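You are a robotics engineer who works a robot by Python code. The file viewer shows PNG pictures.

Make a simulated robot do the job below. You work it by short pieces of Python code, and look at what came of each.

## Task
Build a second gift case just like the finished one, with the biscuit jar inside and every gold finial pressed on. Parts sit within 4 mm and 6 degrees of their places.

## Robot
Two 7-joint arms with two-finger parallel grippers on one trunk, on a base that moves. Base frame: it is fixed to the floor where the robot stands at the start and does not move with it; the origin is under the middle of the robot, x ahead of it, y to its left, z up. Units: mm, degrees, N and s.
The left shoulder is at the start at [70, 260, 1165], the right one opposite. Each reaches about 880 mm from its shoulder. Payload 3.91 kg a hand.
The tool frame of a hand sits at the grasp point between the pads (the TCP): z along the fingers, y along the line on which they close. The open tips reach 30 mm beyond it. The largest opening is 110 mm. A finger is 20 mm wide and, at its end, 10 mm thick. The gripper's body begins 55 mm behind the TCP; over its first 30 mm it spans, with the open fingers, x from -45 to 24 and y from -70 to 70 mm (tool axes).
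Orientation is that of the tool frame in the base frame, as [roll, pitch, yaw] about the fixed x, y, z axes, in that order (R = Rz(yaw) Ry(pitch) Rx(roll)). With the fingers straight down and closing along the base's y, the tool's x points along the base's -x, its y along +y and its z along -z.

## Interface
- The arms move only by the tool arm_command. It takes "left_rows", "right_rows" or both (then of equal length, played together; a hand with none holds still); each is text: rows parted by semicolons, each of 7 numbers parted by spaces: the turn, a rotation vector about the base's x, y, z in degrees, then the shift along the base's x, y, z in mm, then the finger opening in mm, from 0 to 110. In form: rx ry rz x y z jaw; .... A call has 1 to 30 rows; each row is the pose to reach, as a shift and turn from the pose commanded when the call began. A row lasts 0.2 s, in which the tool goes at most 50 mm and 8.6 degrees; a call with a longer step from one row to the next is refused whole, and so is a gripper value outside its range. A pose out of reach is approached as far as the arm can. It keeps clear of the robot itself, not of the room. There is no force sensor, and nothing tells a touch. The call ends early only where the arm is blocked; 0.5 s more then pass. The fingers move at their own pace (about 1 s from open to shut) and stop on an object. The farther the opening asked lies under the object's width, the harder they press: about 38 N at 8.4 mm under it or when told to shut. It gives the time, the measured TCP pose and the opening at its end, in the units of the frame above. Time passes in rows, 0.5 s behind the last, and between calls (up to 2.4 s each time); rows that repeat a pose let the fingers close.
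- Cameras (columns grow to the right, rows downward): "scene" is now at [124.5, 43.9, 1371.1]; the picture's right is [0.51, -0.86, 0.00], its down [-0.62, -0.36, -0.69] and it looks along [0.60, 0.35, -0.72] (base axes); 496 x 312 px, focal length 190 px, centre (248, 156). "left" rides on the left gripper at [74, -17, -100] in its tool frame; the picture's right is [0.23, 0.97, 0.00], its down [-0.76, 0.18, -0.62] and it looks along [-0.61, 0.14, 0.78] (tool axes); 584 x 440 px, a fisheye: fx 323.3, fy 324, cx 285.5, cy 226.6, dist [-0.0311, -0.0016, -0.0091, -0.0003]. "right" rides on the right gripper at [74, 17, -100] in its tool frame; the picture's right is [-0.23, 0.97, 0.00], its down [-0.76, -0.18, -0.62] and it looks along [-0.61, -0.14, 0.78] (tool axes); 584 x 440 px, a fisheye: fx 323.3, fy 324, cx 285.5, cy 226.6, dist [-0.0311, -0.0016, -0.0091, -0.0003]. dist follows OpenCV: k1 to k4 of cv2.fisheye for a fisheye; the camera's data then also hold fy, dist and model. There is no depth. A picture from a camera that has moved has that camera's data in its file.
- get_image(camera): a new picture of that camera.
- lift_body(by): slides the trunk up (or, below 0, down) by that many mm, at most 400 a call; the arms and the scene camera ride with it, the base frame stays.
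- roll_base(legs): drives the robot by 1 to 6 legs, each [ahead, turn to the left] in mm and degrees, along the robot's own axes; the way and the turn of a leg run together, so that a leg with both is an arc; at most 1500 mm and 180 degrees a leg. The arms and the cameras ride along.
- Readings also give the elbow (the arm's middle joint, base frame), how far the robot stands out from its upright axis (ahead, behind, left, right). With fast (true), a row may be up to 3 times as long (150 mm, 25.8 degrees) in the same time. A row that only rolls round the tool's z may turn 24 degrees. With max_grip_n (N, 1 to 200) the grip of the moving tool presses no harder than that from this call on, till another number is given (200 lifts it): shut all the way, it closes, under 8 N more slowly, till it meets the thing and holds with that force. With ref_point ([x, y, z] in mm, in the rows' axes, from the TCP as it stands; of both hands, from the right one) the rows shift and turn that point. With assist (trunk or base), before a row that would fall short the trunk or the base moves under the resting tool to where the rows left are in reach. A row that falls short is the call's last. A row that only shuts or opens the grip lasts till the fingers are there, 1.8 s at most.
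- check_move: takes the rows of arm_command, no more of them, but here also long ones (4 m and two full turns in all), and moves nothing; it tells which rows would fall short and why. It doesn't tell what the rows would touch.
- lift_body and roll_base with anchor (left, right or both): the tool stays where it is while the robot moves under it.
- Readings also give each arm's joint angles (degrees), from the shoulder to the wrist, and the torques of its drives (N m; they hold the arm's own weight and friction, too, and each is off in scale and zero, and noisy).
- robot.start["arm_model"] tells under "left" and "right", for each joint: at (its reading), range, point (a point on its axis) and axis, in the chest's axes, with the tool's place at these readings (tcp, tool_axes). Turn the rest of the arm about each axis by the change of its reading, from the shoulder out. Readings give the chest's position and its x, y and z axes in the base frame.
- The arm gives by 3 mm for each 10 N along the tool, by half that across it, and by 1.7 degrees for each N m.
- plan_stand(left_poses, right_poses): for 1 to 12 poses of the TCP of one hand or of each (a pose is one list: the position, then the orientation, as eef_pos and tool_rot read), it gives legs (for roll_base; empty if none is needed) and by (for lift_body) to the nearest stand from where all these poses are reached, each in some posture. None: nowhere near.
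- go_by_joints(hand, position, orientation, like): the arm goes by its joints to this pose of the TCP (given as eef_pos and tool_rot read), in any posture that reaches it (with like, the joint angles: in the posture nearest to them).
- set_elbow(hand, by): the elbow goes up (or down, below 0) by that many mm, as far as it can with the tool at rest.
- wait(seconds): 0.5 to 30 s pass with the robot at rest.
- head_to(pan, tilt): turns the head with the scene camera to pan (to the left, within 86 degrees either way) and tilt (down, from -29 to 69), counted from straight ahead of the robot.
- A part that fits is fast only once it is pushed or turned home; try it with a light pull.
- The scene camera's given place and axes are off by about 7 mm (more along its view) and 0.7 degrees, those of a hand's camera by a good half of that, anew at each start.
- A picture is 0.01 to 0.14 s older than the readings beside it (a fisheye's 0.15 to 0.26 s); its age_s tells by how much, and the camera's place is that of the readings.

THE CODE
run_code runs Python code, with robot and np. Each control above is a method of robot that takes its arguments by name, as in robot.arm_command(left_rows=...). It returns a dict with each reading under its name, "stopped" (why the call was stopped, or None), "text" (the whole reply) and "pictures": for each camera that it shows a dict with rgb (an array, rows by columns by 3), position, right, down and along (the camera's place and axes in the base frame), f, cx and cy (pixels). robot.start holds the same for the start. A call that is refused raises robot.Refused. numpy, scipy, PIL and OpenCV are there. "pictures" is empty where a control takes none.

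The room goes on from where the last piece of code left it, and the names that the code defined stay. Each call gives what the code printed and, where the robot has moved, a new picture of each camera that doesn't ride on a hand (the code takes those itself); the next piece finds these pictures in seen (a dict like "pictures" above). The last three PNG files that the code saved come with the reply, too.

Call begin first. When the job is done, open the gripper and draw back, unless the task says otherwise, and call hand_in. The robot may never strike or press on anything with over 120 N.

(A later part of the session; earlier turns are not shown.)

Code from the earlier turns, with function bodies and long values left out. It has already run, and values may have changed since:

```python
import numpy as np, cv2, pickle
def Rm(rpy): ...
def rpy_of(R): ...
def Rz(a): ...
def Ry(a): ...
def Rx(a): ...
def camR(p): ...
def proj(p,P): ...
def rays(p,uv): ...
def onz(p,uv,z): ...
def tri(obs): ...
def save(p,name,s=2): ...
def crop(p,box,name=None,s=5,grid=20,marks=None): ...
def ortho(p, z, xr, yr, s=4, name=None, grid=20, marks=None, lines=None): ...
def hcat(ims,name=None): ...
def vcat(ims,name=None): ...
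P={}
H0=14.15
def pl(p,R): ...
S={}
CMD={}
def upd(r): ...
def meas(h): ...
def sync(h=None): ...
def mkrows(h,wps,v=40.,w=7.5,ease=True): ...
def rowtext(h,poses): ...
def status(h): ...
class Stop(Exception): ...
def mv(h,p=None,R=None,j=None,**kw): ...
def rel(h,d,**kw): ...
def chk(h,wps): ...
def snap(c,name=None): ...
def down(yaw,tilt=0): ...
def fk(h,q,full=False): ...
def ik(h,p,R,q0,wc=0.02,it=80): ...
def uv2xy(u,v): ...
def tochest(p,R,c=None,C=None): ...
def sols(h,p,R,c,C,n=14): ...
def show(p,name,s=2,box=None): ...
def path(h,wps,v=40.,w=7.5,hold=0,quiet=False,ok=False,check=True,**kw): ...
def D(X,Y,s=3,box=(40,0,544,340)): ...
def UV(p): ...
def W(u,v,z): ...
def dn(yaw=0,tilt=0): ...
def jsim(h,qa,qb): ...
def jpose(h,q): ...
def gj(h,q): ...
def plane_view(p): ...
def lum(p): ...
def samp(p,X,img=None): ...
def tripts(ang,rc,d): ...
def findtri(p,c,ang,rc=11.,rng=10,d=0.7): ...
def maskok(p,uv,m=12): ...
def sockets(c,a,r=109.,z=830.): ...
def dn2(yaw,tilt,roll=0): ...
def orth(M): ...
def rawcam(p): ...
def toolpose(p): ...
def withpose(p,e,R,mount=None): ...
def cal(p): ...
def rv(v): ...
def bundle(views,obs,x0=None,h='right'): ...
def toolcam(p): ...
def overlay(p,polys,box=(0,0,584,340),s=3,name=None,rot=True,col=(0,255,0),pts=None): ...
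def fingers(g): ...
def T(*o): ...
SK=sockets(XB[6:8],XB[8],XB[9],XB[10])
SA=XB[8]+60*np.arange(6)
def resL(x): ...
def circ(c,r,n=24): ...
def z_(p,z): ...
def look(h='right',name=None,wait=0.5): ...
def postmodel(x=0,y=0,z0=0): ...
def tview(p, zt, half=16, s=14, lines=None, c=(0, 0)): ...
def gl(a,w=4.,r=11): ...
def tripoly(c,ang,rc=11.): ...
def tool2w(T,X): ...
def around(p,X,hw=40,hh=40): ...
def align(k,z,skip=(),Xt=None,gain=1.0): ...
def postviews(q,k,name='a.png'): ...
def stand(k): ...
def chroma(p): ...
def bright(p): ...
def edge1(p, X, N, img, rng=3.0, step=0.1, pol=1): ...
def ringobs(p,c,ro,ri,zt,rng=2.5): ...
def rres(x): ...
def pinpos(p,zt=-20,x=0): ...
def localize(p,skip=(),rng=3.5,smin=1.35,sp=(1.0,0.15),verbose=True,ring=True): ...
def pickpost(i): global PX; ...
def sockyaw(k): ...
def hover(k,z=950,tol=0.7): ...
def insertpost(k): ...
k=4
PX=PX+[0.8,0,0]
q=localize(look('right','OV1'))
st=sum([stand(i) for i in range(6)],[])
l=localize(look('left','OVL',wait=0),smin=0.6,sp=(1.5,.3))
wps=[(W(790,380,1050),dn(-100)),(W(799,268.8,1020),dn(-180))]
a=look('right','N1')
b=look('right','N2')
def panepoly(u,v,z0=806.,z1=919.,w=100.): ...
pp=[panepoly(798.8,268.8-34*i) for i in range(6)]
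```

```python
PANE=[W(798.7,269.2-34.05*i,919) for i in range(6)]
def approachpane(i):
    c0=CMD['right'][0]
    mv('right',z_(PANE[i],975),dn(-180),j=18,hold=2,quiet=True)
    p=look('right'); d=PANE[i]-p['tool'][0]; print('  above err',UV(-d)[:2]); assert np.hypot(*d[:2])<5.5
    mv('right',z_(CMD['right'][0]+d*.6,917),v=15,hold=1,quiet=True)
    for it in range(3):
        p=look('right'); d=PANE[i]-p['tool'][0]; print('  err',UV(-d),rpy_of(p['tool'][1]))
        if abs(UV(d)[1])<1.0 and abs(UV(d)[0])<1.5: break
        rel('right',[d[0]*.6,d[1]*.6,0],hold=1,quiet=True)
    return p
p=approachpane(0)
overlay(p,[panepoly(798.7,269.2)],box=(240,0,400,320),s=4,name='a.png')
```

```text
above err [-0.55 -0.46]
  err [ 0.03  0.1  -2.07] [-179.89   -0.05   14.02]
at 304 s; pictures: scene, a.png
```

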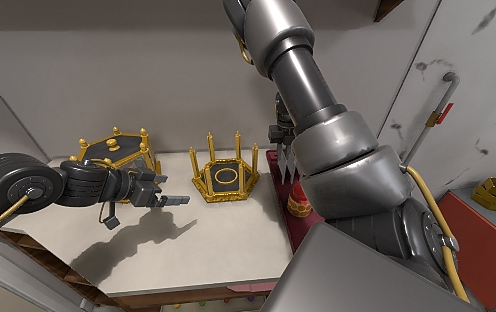

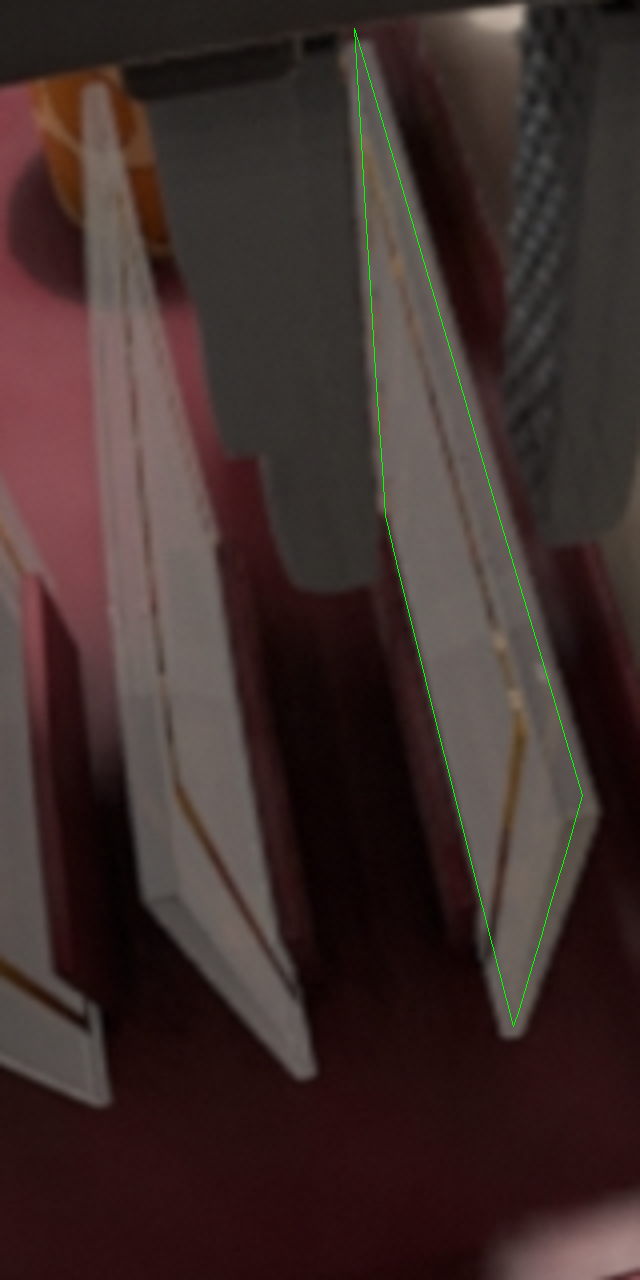

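```python
mv('right',None,None,j=0,hold=1)
g=look('right','PG0'); print(UV(g['tool'][0]),g['gap'])
rel('right',[0,0,40],v=8,quiet=True); mv('right',z_(CMD['right'][0],1095),v=25,hold=1)
h_=look('right','PG1')
def panetool(x=0,z=-2,w=100,h=113,a=0,t=0):
    Q=np.array([[-w/2,t,h],[-w/2,t,0],[w/2,t,0],[w/2,t,h],[-w/2,t,h]],float)
    return (Q+[0,0,z])@Ry(a).T+[x,0,0]
hcat([overlay(toolcam(g),[panetool(1.7,t=1.8)],box=(240,30,350,210),s=7),overlay(toolcam(h_),[panetool(1.7,t=1.8)],box=(240,30,350,210),s=7)],'a.png')
```

```text
right t=305 pos [709.1 457.4 917.1] err [0.19 0.77 0.1 ] rerr [ 0.1   0.02 -0.15] gap 2.1 q [131.9  14.8 118.4 109.7  39.9  25.8   9.9]
[798.96 269.24 916.59] 2.1
right t=308 pos [ 709.3  454.6 1097. ] err [ 0.39 -2.03  2.  ] rerr [ 0.1   0.02 -0.15] gap 2.1 q [150.1   8.  111.5 100.1  43.9  52.3  16.4]
at 309 s; pictures: scene, a.png
```

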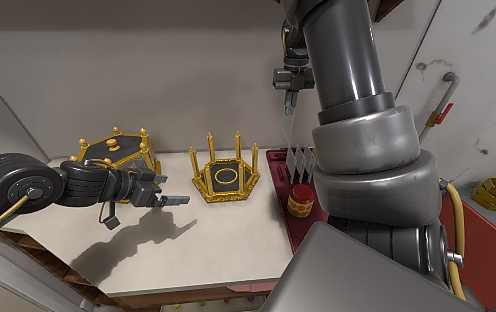

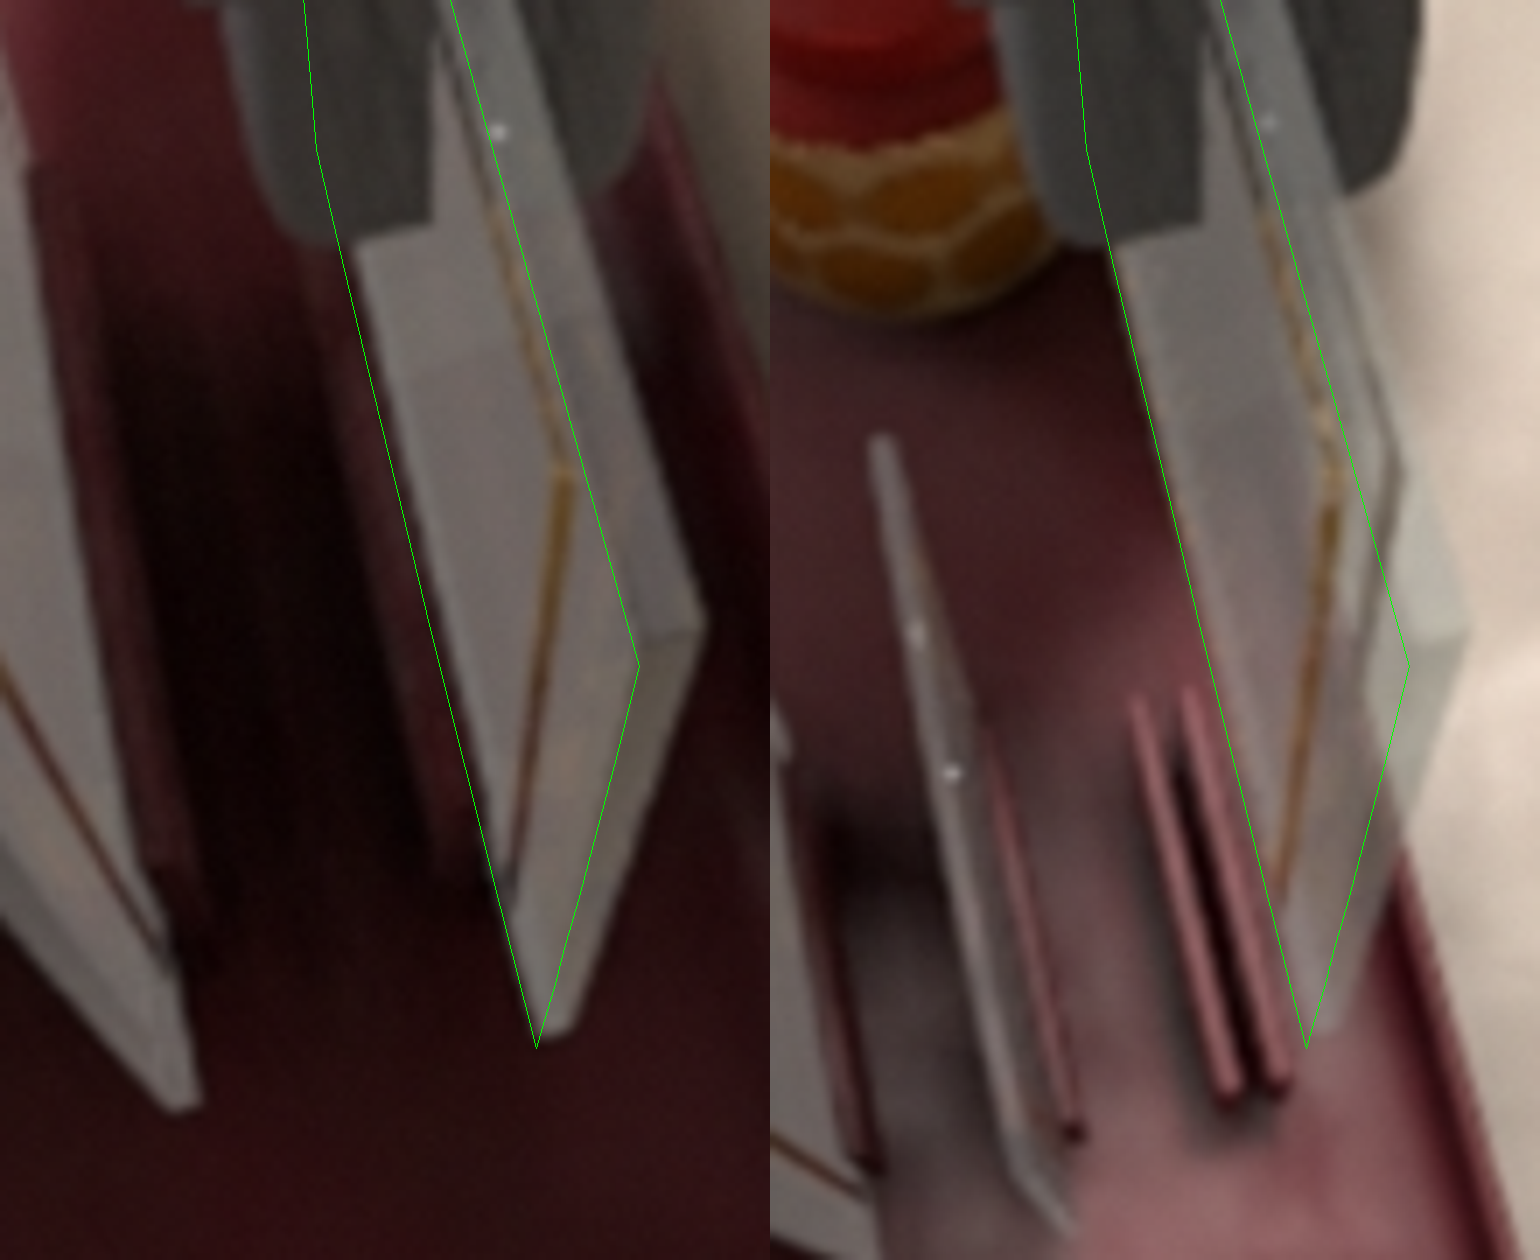

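```python
def edgeinfo(e):
    A,Bp=SK[e],SK[(e+1)%6]; return (A+Bp)/2, SA[e]+120-H0
def postgeo(k,z=114):
    out=[circ(SK[k]+[0,0,z],10),circ(SK[k]+[0,0,132],2.5)]
    for j in (1,-1):
        a=np.radians(SA[k]+120*j); d=np.array([np.cos(a),np.sin(a),0]); out.append([SK[k]+[0,0,z]+d*3,SK[k]+[0,0,z]+d*12])
    return out
PN=dict(x=0.8,z=-2.4)
def paneX(): return np.array([PN['x'],0,PN['z']+113])
def panealign(e,verbose=True):
    q=localize(look('right'),verbose=verbose); M,_=edgeinfo(e); X=tool2w(q['tool'],paneX())[0]; d=M-X
    dt=q['tool'][1].T@(-d); print('  pane err along %.2f across %.2f  bottom above seat %.1f'%(dt[0],dt[1],-d[2]),'rpy',rpy_of(q['tool'][1]))
    return q,d
def paneviews(q,e,name='a.png',zc=950):
    pn=[tool2w(q['tool'],panetool(PN['x'],PN['z'],t=t)) for t in (1.8,-1.8)]
    geo=postgeo(e)+postgeo((e+1)%6); M,_=edgeinfo(e)
    l=localize(look('left',wait=0),smin=0.6,sp=(1.,.2),verbose=False)
    a=overlay(q,pn+geo,box=(225,20,345,200),s=6)
    b=overlay(l,pn[:1]+geo,box=around(l,z_(M,zc),90,55),s=6)
    return hcat([a,b],name)
e=5; M,ang=edgeinfo(e); yaw=(ang+240)%180-240; print(UV(M),yaw)
R=dn(yaw)
mv('right',z_(M-R@paneX(),1095),R,hold=1)
q,d=panealign(e)
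mv('right',z_(CMD['right'][0]+d*.65,1078),v=10,hold=1)
q,d=panealign(e)
paneviews(q,e)
```

```text
[851.38 400.25 827.42] -149.1102360524592
right t=311 pos [ 725.1  595.3 1096.4] err [-2.04 -0.37  1.4 ] rerr [-0.07  0.07  0.26] gap 2.1 q [142.5   7.7 125.8  82.4  52.2  56.9  11.5]
  loc [] ring 36 corr [ 0.09 -0.07 -0.7 ] [ 0.   -0.04 -0.  ] medres 0.26
  pane err along -2.28 across -0.38  bottom above seat 156.9 rpy [-179.99    0.07   45.25]
right t=312 pos [ 729.   596.1 1079.1] err [ 0.74 -0.37  1.1 ] rerr [-0.07  0.07  0.26] gap 2.1 q [140.7   7.5 125.4  83.6  51.8  54.4  10.5]
  loc [] ring 36 corr [-0.63  0.48 -0.52] [0.03 0.04 0.01] medres 0.19
  pane err along 0.08 across -0.16  bottom above seat 140.3 rpy [-179.99    0.09   45.3 ]
at 313 s; pictures: scene, a.png
```

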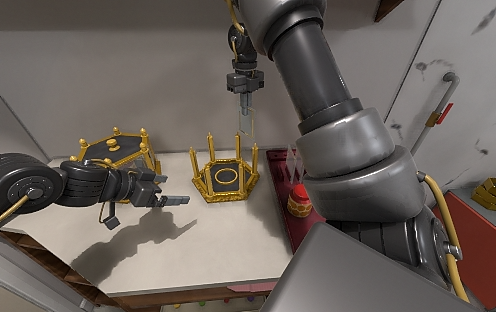

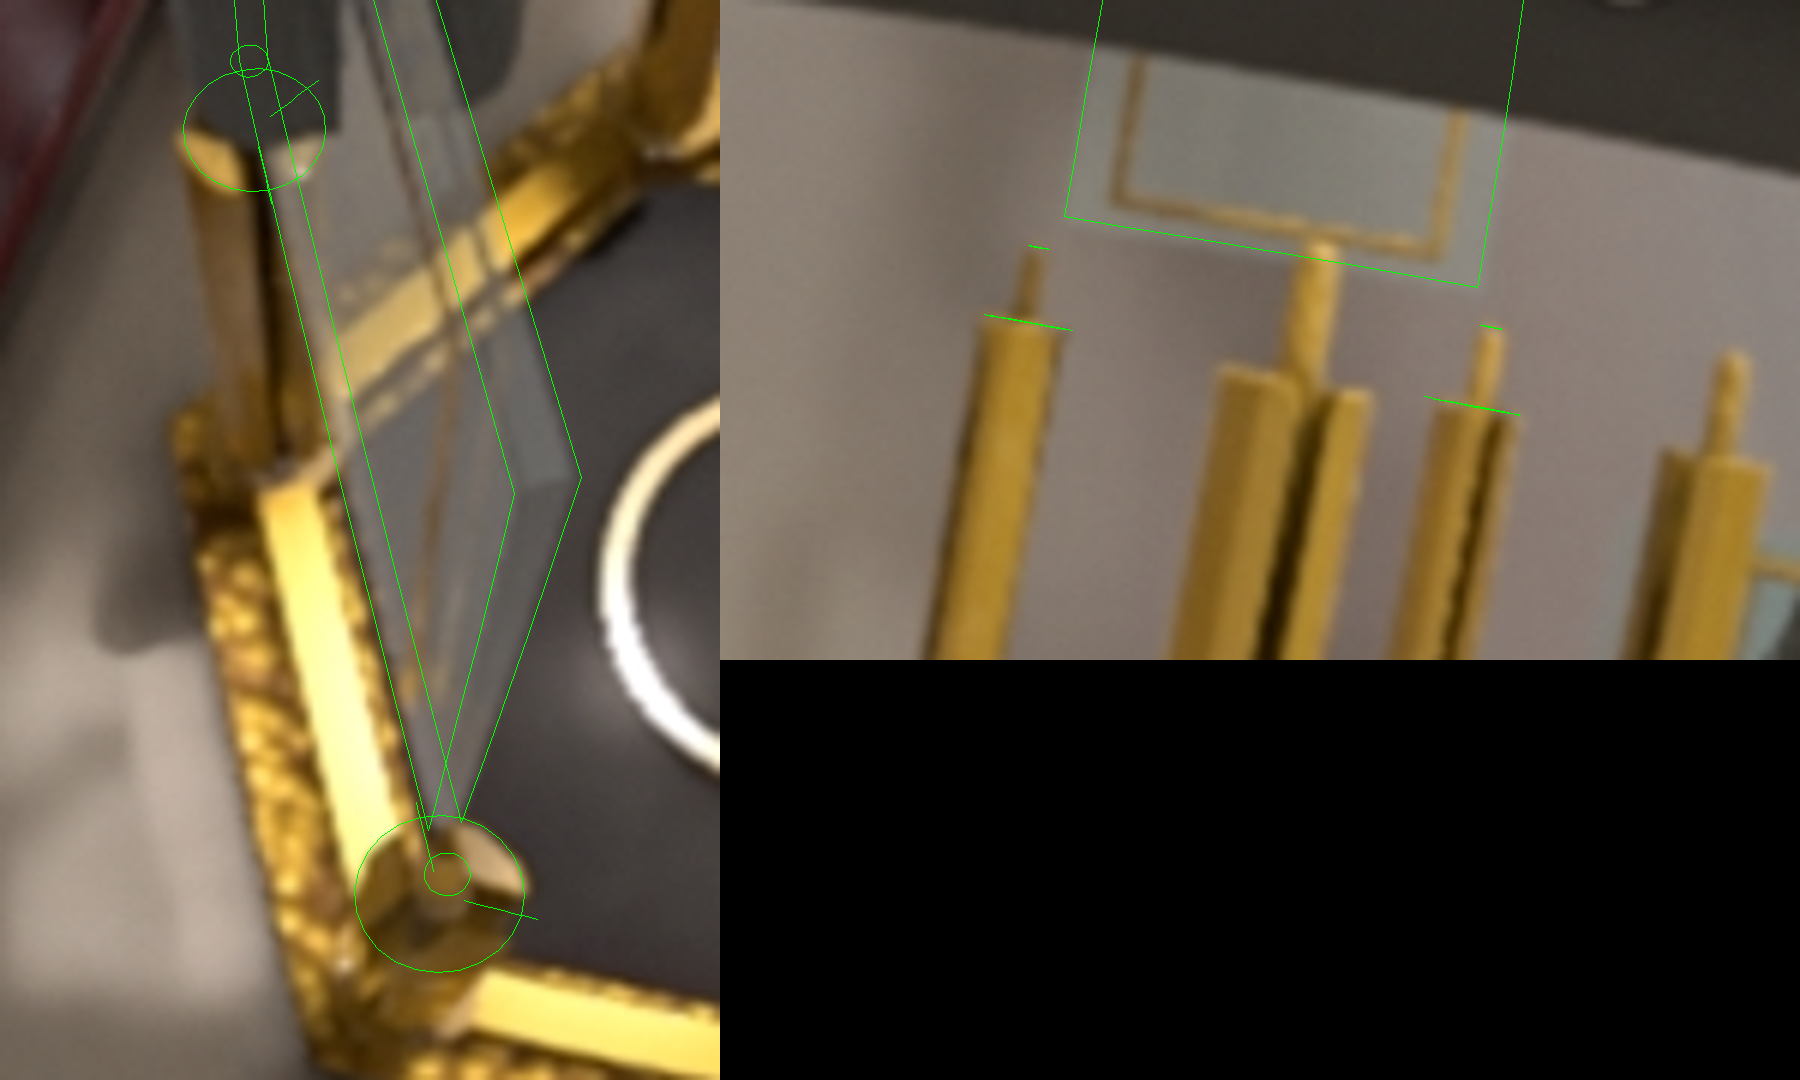

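```python
def panez(zb): return zb+PN['z']+113
def panecenter(e,tol=0.6,n=5):
    for it in range(n):
        q,d=panealign(e,verbose=False); dt=q['tool'][1].T@d
        if abs(dt[0])<tol and abs(dt[1])<tol+.15: break
        rel('right',[d[0]*.65,d[1]*.65,0],hold=1,quiet=True)
    return q,d
mv('right',z_(CMD['right'][0],panez(945)),v=4,hold=1)
q,d=panecenter(e)
paneviews(q,e,zc=935)
```

```text
right t=314 pos [ 727.3  595.  1056.3] err [-0.96 -1.47  0.7 ] rerr [-0.07  0.07  0.26] gap 2.1 q [139.    7.1 125.7  86.4  49.4  51.    7.8]
  pane err along -1.21 across -0.11  bottom above seat 117.4 rpy [-179.98    0.05   45.26]
  pane err along -0.98 across 0.18  bottom above seat 117.9 rpy [-179.93    0.07   45.19]
  pane err along -0.11 across -0.00  bottom above seat 118.2 rpy [179.99   0.03  45.24]
at 317 s; pictures: scene, a.png
```

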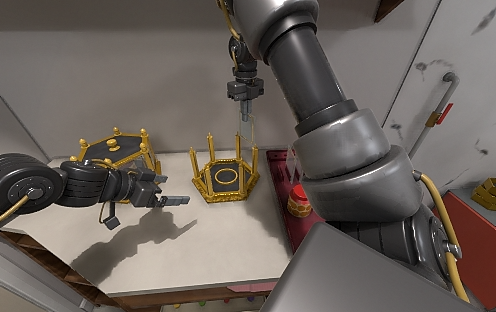

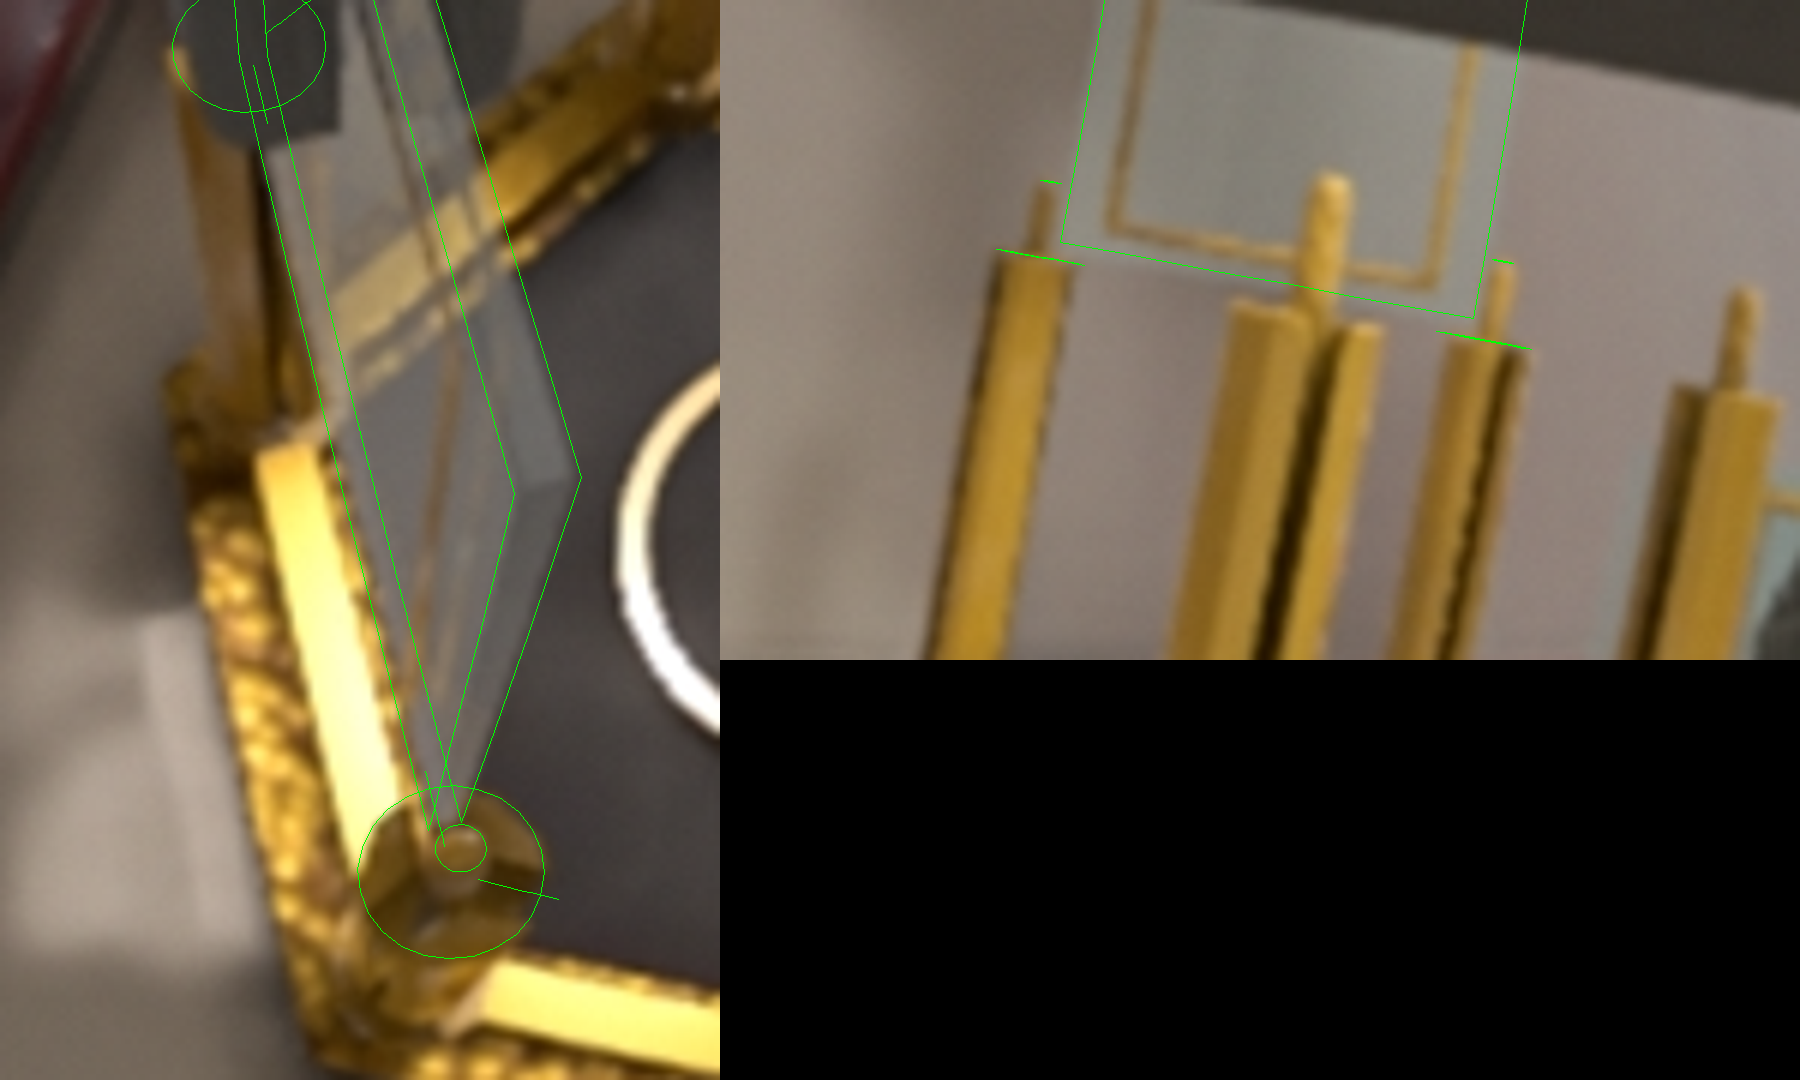

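```python
def panedown(e,zs):
    d=np.zeros(3)
    for zb in zs:
        c=CMD['right'][0]+np.r_[np.clip(d[:2]*.6,-1,1),0]
        mv('right',z_(c,panez(zb)),v=3.5,hold=0,quiet=True)
        q,d=panealign(e,verbose=False); lag=q['tool'][0][2]-CMD['right'][0][2]; print('    zb',zb,'lag %.1f'%lag,S['right_joint torques'])
        if lag>4: return q,False
    return q,True
q,ok=panedown(e,[939,932,922,905,885])
paneviews(q,e,zc=915)
```

```text
pane err along 0.30 across 0.20  bottom above seat 112.2 rpy [-179.94    0.04   45.24]
    zb 939 lag 0.6 [17.34, -7.78, -2.88, -6.18, -0.07, -0.13, -0.06]
  pane err along 0.16 across -0.06  bottom above seat 106.1 rpy [-179.96    0.08   45.26]
    zb 932 lag 1.5 [18.51, -8.37, -2.77, -4.72, 0.0, -0.01, 0.04]
  pane err along 1.25 across -0.46  bottom above seat 95.0 rpy [179.96   0.07  45.26]
    zb 922 lag 0.5 [19.46, -8.29, -3.32, -5.35, -0.06, 0.07, 0.0]
  pane err along 0.41 across -0.09  bottom above seat 78.9 rpy [179.98   0.03  45.23]
    zb 905 lag 1.3 [19.01, -8.0, -3.07, -4.79, 0.02, -0.03, 0.01]
  pane err along -1.45 across -0.89  bottom above seat 58.7 rpy [179.99   0.1   45.29]
    zb 885 lag 1.2 [19.37, -6.82, -3.57, -5.23, -0.09, 0.02, -0.04]
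at 325 s; pictures: scene, a.png
```

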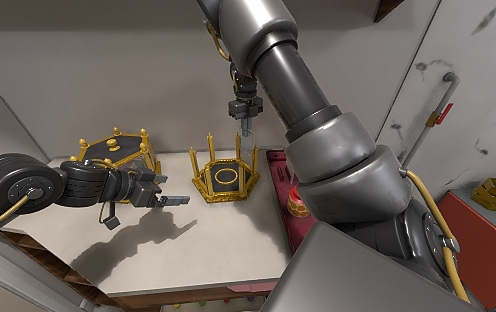

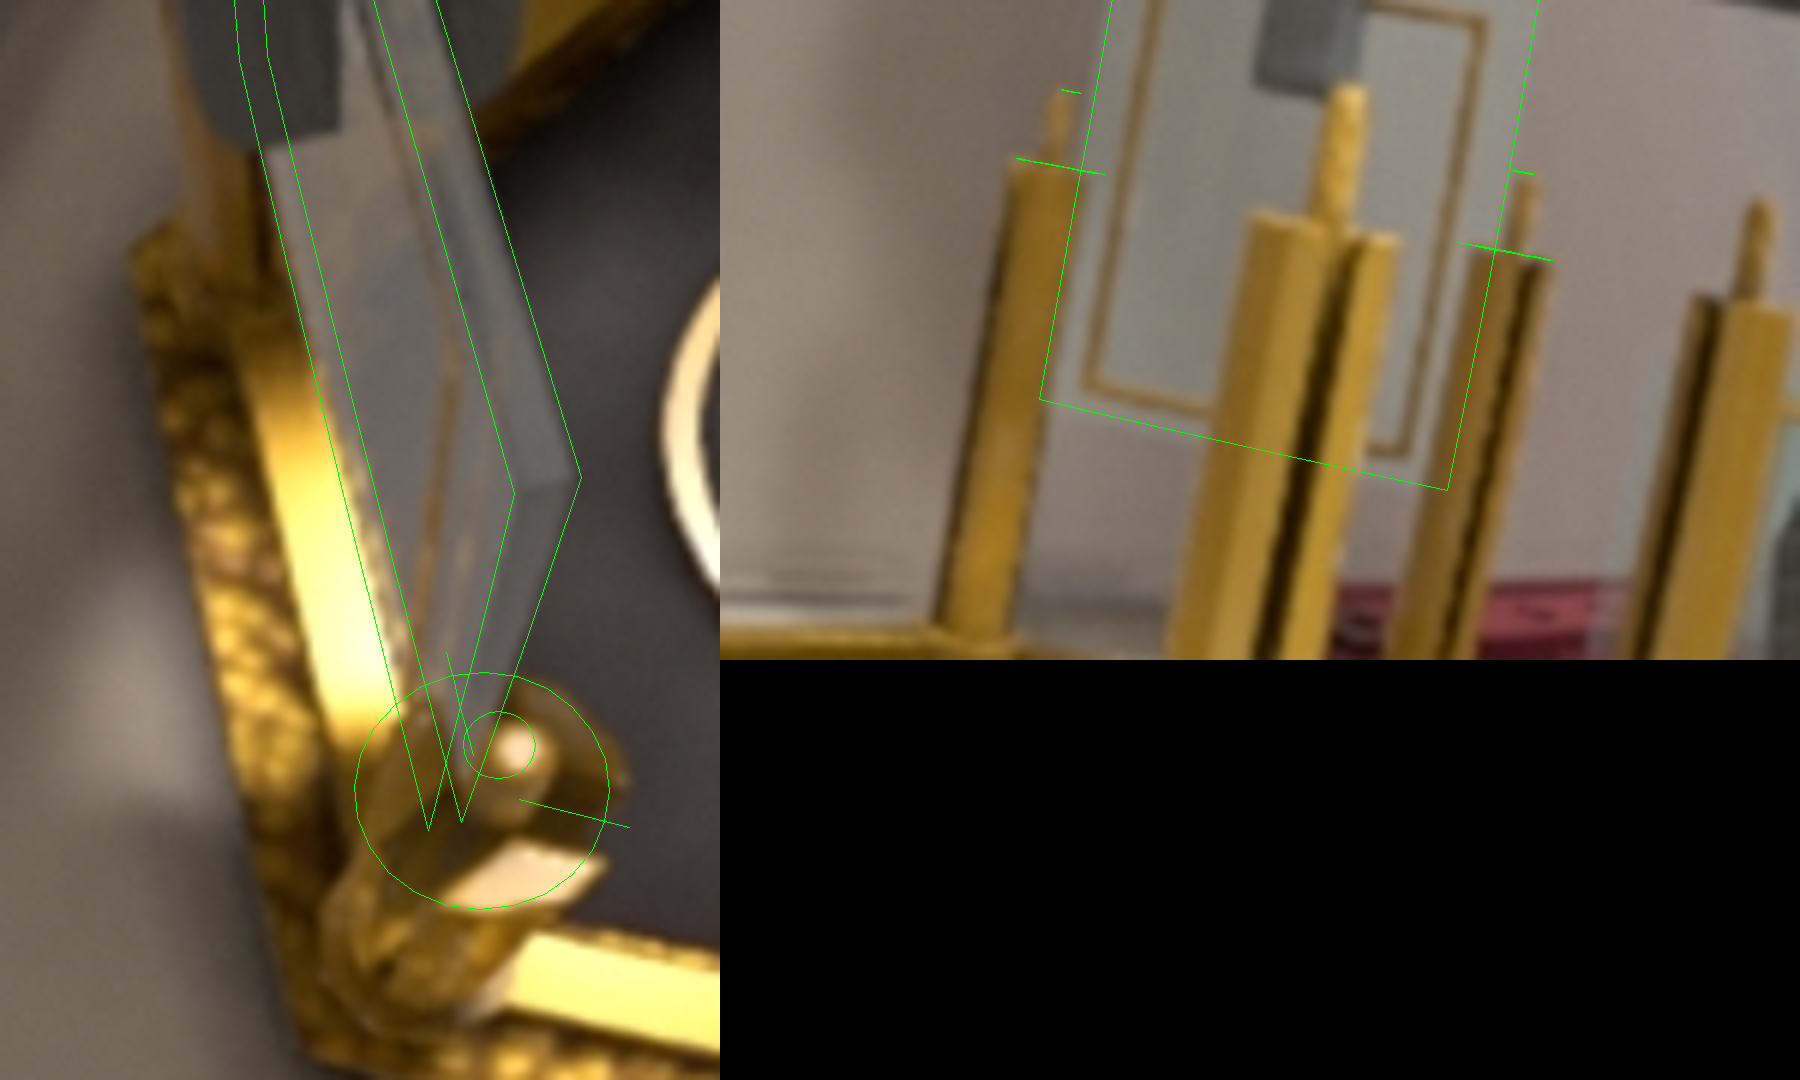

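```python
q,ok=panedown(e,[880,865,850,836,828,824])
paneviews(q,e,zc=870)
```

```text
pane err along -0.59 across -0.35  bottom above seat 53.9 rpy [-180.      0.04   45.27]
    zb 880 lag 1.4 [19.45, -7.31, -3.63, -4.64, -0.21, -0.08, 0.03]
  pane err along -0.29 across -0.40  bottom above seat 38.5 rpy [-179.95    0.05   45.26]
    zb 865 lag 1.0 [19.32, -7.12, -3.97, -4.8, -0.14, 0.02, 0.04]
  pane err along -0.77 across 0.11  bottom above seat 22.7 rpy [179.98   0.04  45.22]
    zb 850 lag 0.1 [19.82, -6.56, -3.76, -4.79, 0.01, -0.04, -0.06]
  pane err along 0.29 across -0.35  bottom above seat 9.7 rpy [-180.      0.07   45.26]
    zb 836 lag 1.1 [19.74, -6.4, -3.32, -4.47, -0.06, -0.03, 0.01]
  pane err along -0.35 across 0.36  bottom above seat 2.0 rpy [-179.97    0.07   45.26]
    zb 828 lag 1.4 [19.45, -6.41, -4.16, -4.16, 0.04, 0.05, 0.06]
  pane err along -0.04 across 0.33  bottom above seat 0.7 rpy [179.86  -0.1   45.26]
    zb 824 lag 4.1 [17.35, -5.5, -2.71, -3.87, 0.12, 0.15, 0.0]
at 334 s; pictures: scene, a.png
```

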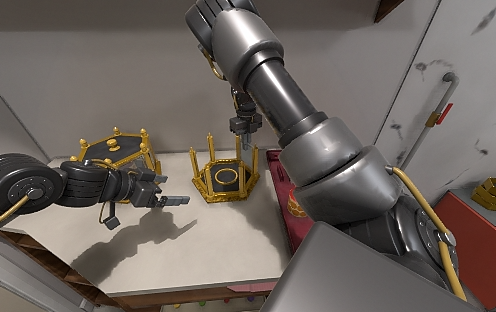

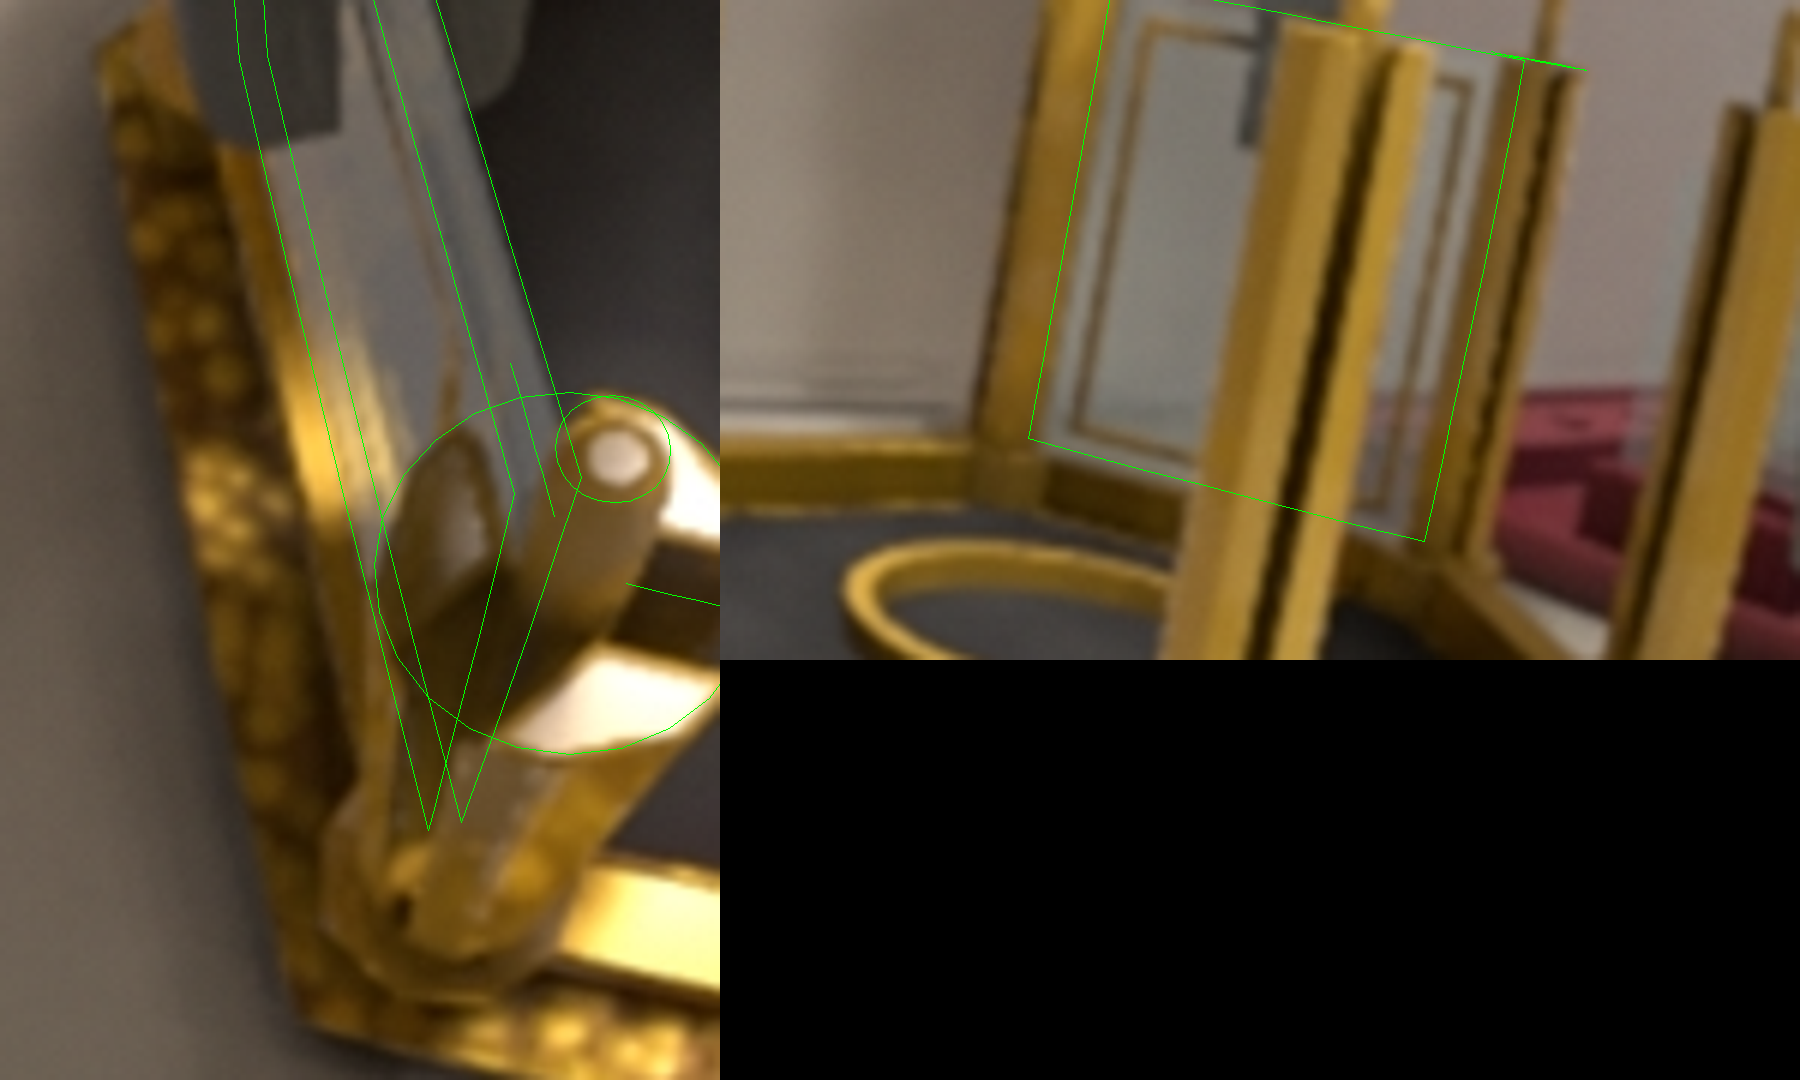

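```python
def releasepane():
    mv('right',z_(CMD['right'][0],panez(826.5)),v=3,quiet=True)
    mv('right',None,None,j=18,hold=1,quiet=True)
    mv('right',z_(CMD['right'][0],1020),v=20,quiet=True)
def paneedge(g,z):
    q=toolcam(g); X=np.array([[50.,y,z+113] for y in (-.4,0,.4)]); t,s=edge1(q,X,np.tile([1.,0,0],(3,1)),bright(q),rng=5); return np.median(t),s
print('ref',paneedge(P['PG0'],-2.4))
def pickpane(i):
    p=approachpane(i)
    mv('right',None,None,j=0,hold=1,quiet=True)
    g=look('right'); assert 1<g['gap']<4.5,g['gap']
    PN['z']=(g['tool'][0][2]+p['tool'][0][2])/2-919.3
    x,s=paneedge(g,PN['z']); PN['x']=x; print('  gap',g['gap'],PN,s,'by pose',-UV(g['tool'][0])[0]+799.6)
    rel('right',[0,0,40],v=8,quiet=True); mv('right',z_(CMD['right'][0],1095),v=25,quiet=True)
    return g
def hoverpane(e,yaw):
    M,ang=edgeinfo(e); assert abs((yaw-ang+90)%180-90)<2; yaw=yaw-((yaw-ang+90)%180-90); R=dn(yaw)
    mv('right',z_(M-R@paneX(),1095),R,hold=1,quiet=True)
    q,d=panealign(e)
    mv('right',z_(CMD['right'][0]+d*.65,panez(968)),v=10,hold=1,quiet=True)
    q,d=panecenter(e,tol=0.8)
    return q
releasepane()
g=pickpane(1)
e=0; q=hoverpane(e,-89.1)
hcat([overlay(toolcam(g),[panetool(PN['x'],PN['z'],t=t) for t in (1.6,-1.6)],box=(245,30,315,210),s=6),paneviews(q,e,None)],'a.png')
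```

```text
ref (np.float64(0.7999999999999794), array([42.52, 41.55, 40.  ], dtype=float32))
  above err [-2.54  0.51]
  err [ 0.95 -1.   -1.48] [179.97  -0.12  14.03]
  gap 2.3 {'x': np.float64(0.3999999999999808), 'z': np.float64(-1.8028348116272355)} [42.64 42.44 39.99] by pose -0.1043442979886322
  loc [] ring 36 corr [-0.64  0.37 -0.22] [ 0.03  0.05 -0.01] medres 0.14
  pane err along -1.12 across -2.37  bottom above seat 157.0 rpy [-179.98    0.2   104.87]
  pane err along -1.21 across -1.35  bottom above seat 141.6 rpy [179.94   0.19 104.83]
  pane err along -0.13 across 0.75  bottom above seat 141.6 rpy [-179.99    0.19  104.85]
at 352 s; pictures: scene
```

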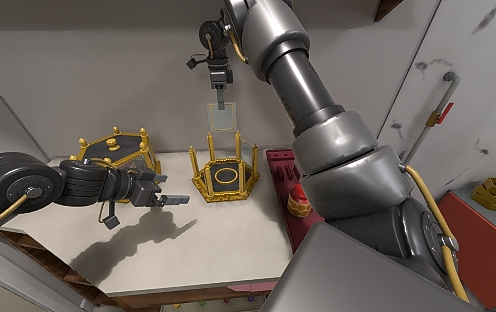

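View /workdir/runs/start0/a.png

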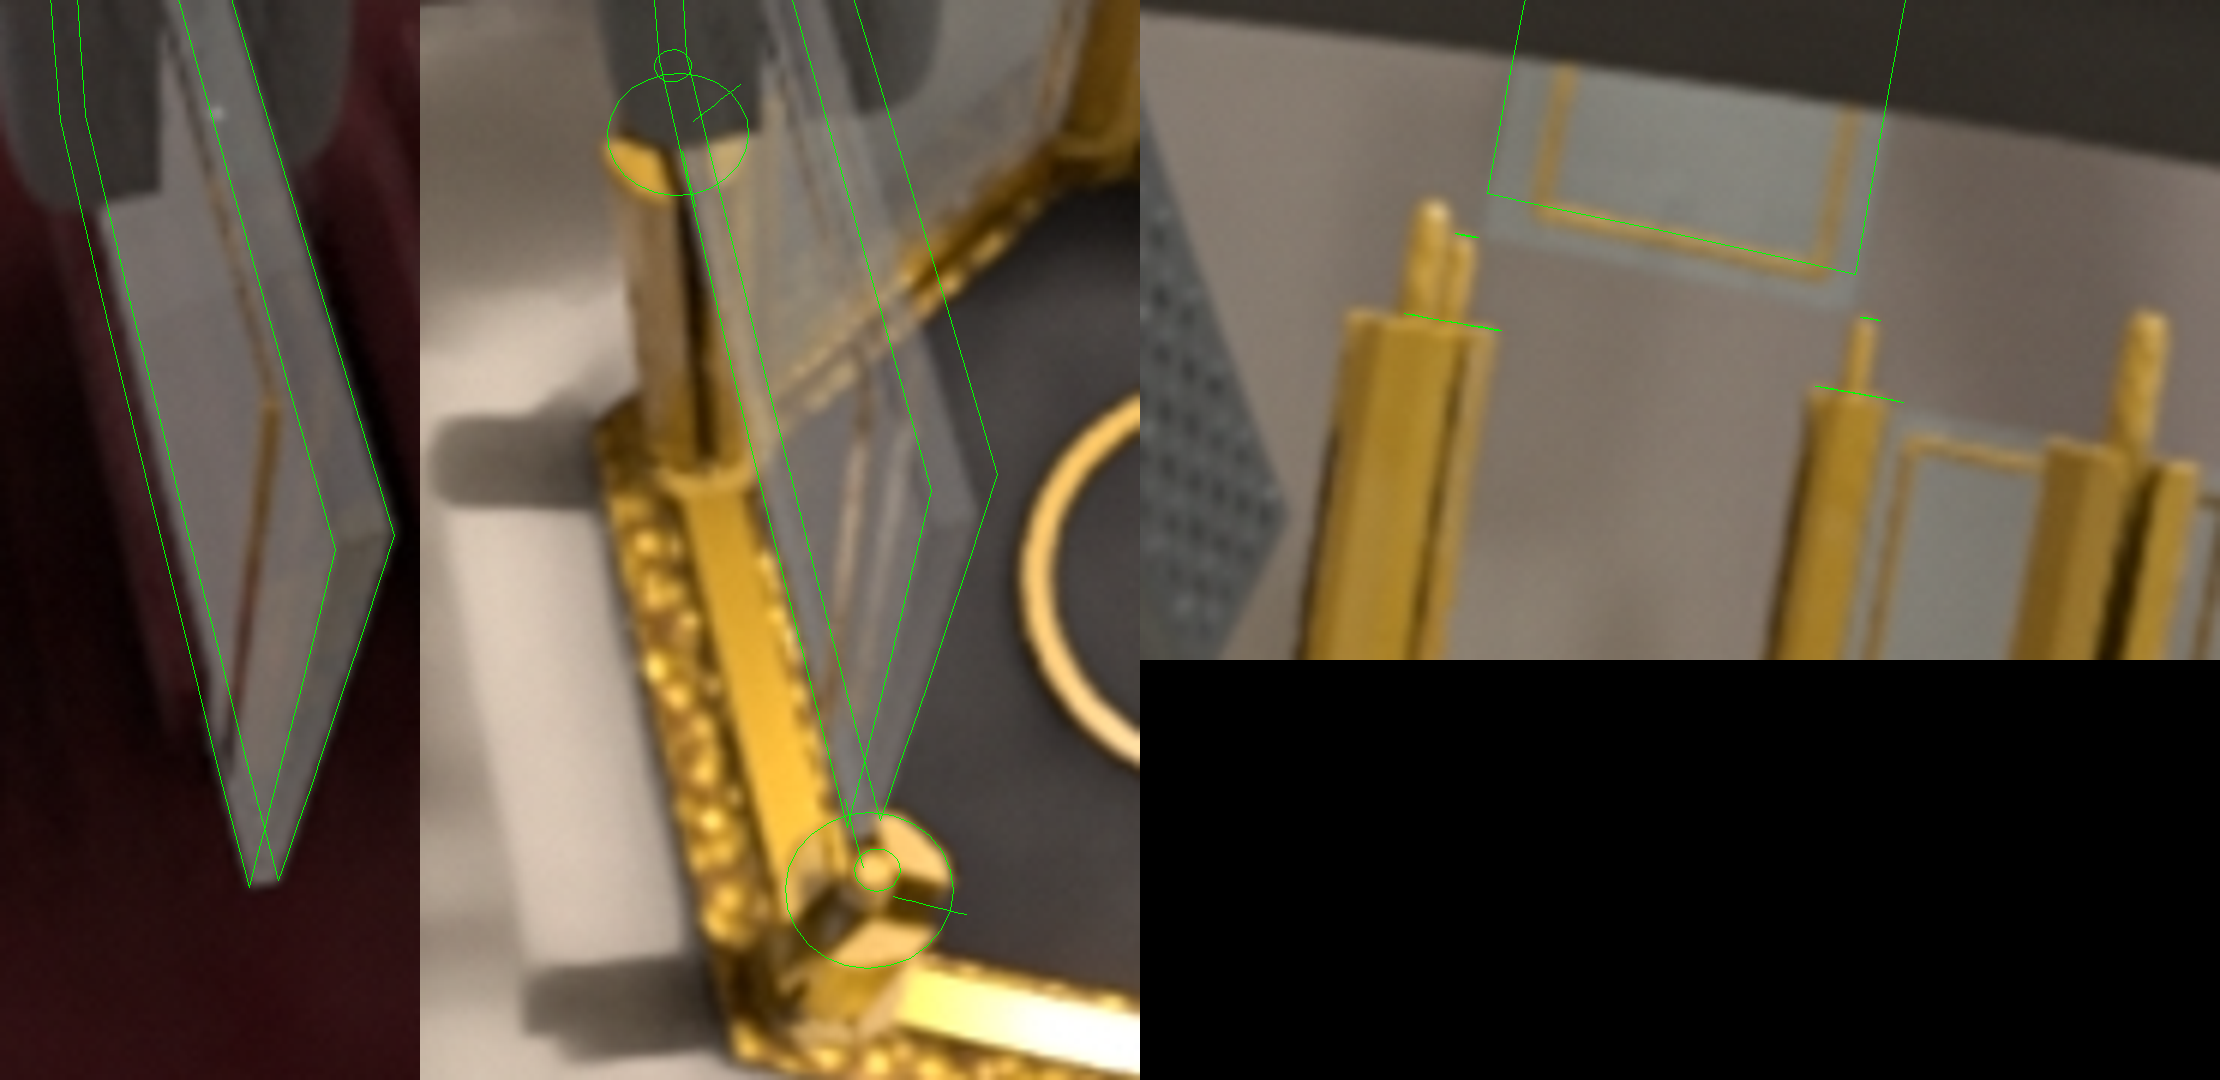

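```python
a=look('right'); upd(robot.wait(seconds=3)); b=look('right'); print(a['gap'],b['gap'])
md=[panetool(0.4,6.5,t=t) for t in (1.6,-1.6)]
hcat([overlay(toolcam(x),md,box=(245,30,335,230),s=6) for x in (q,a,b)],'a.png')
```

```text
1.8 1.8
at 356 s; pictures: scene, a.png
```

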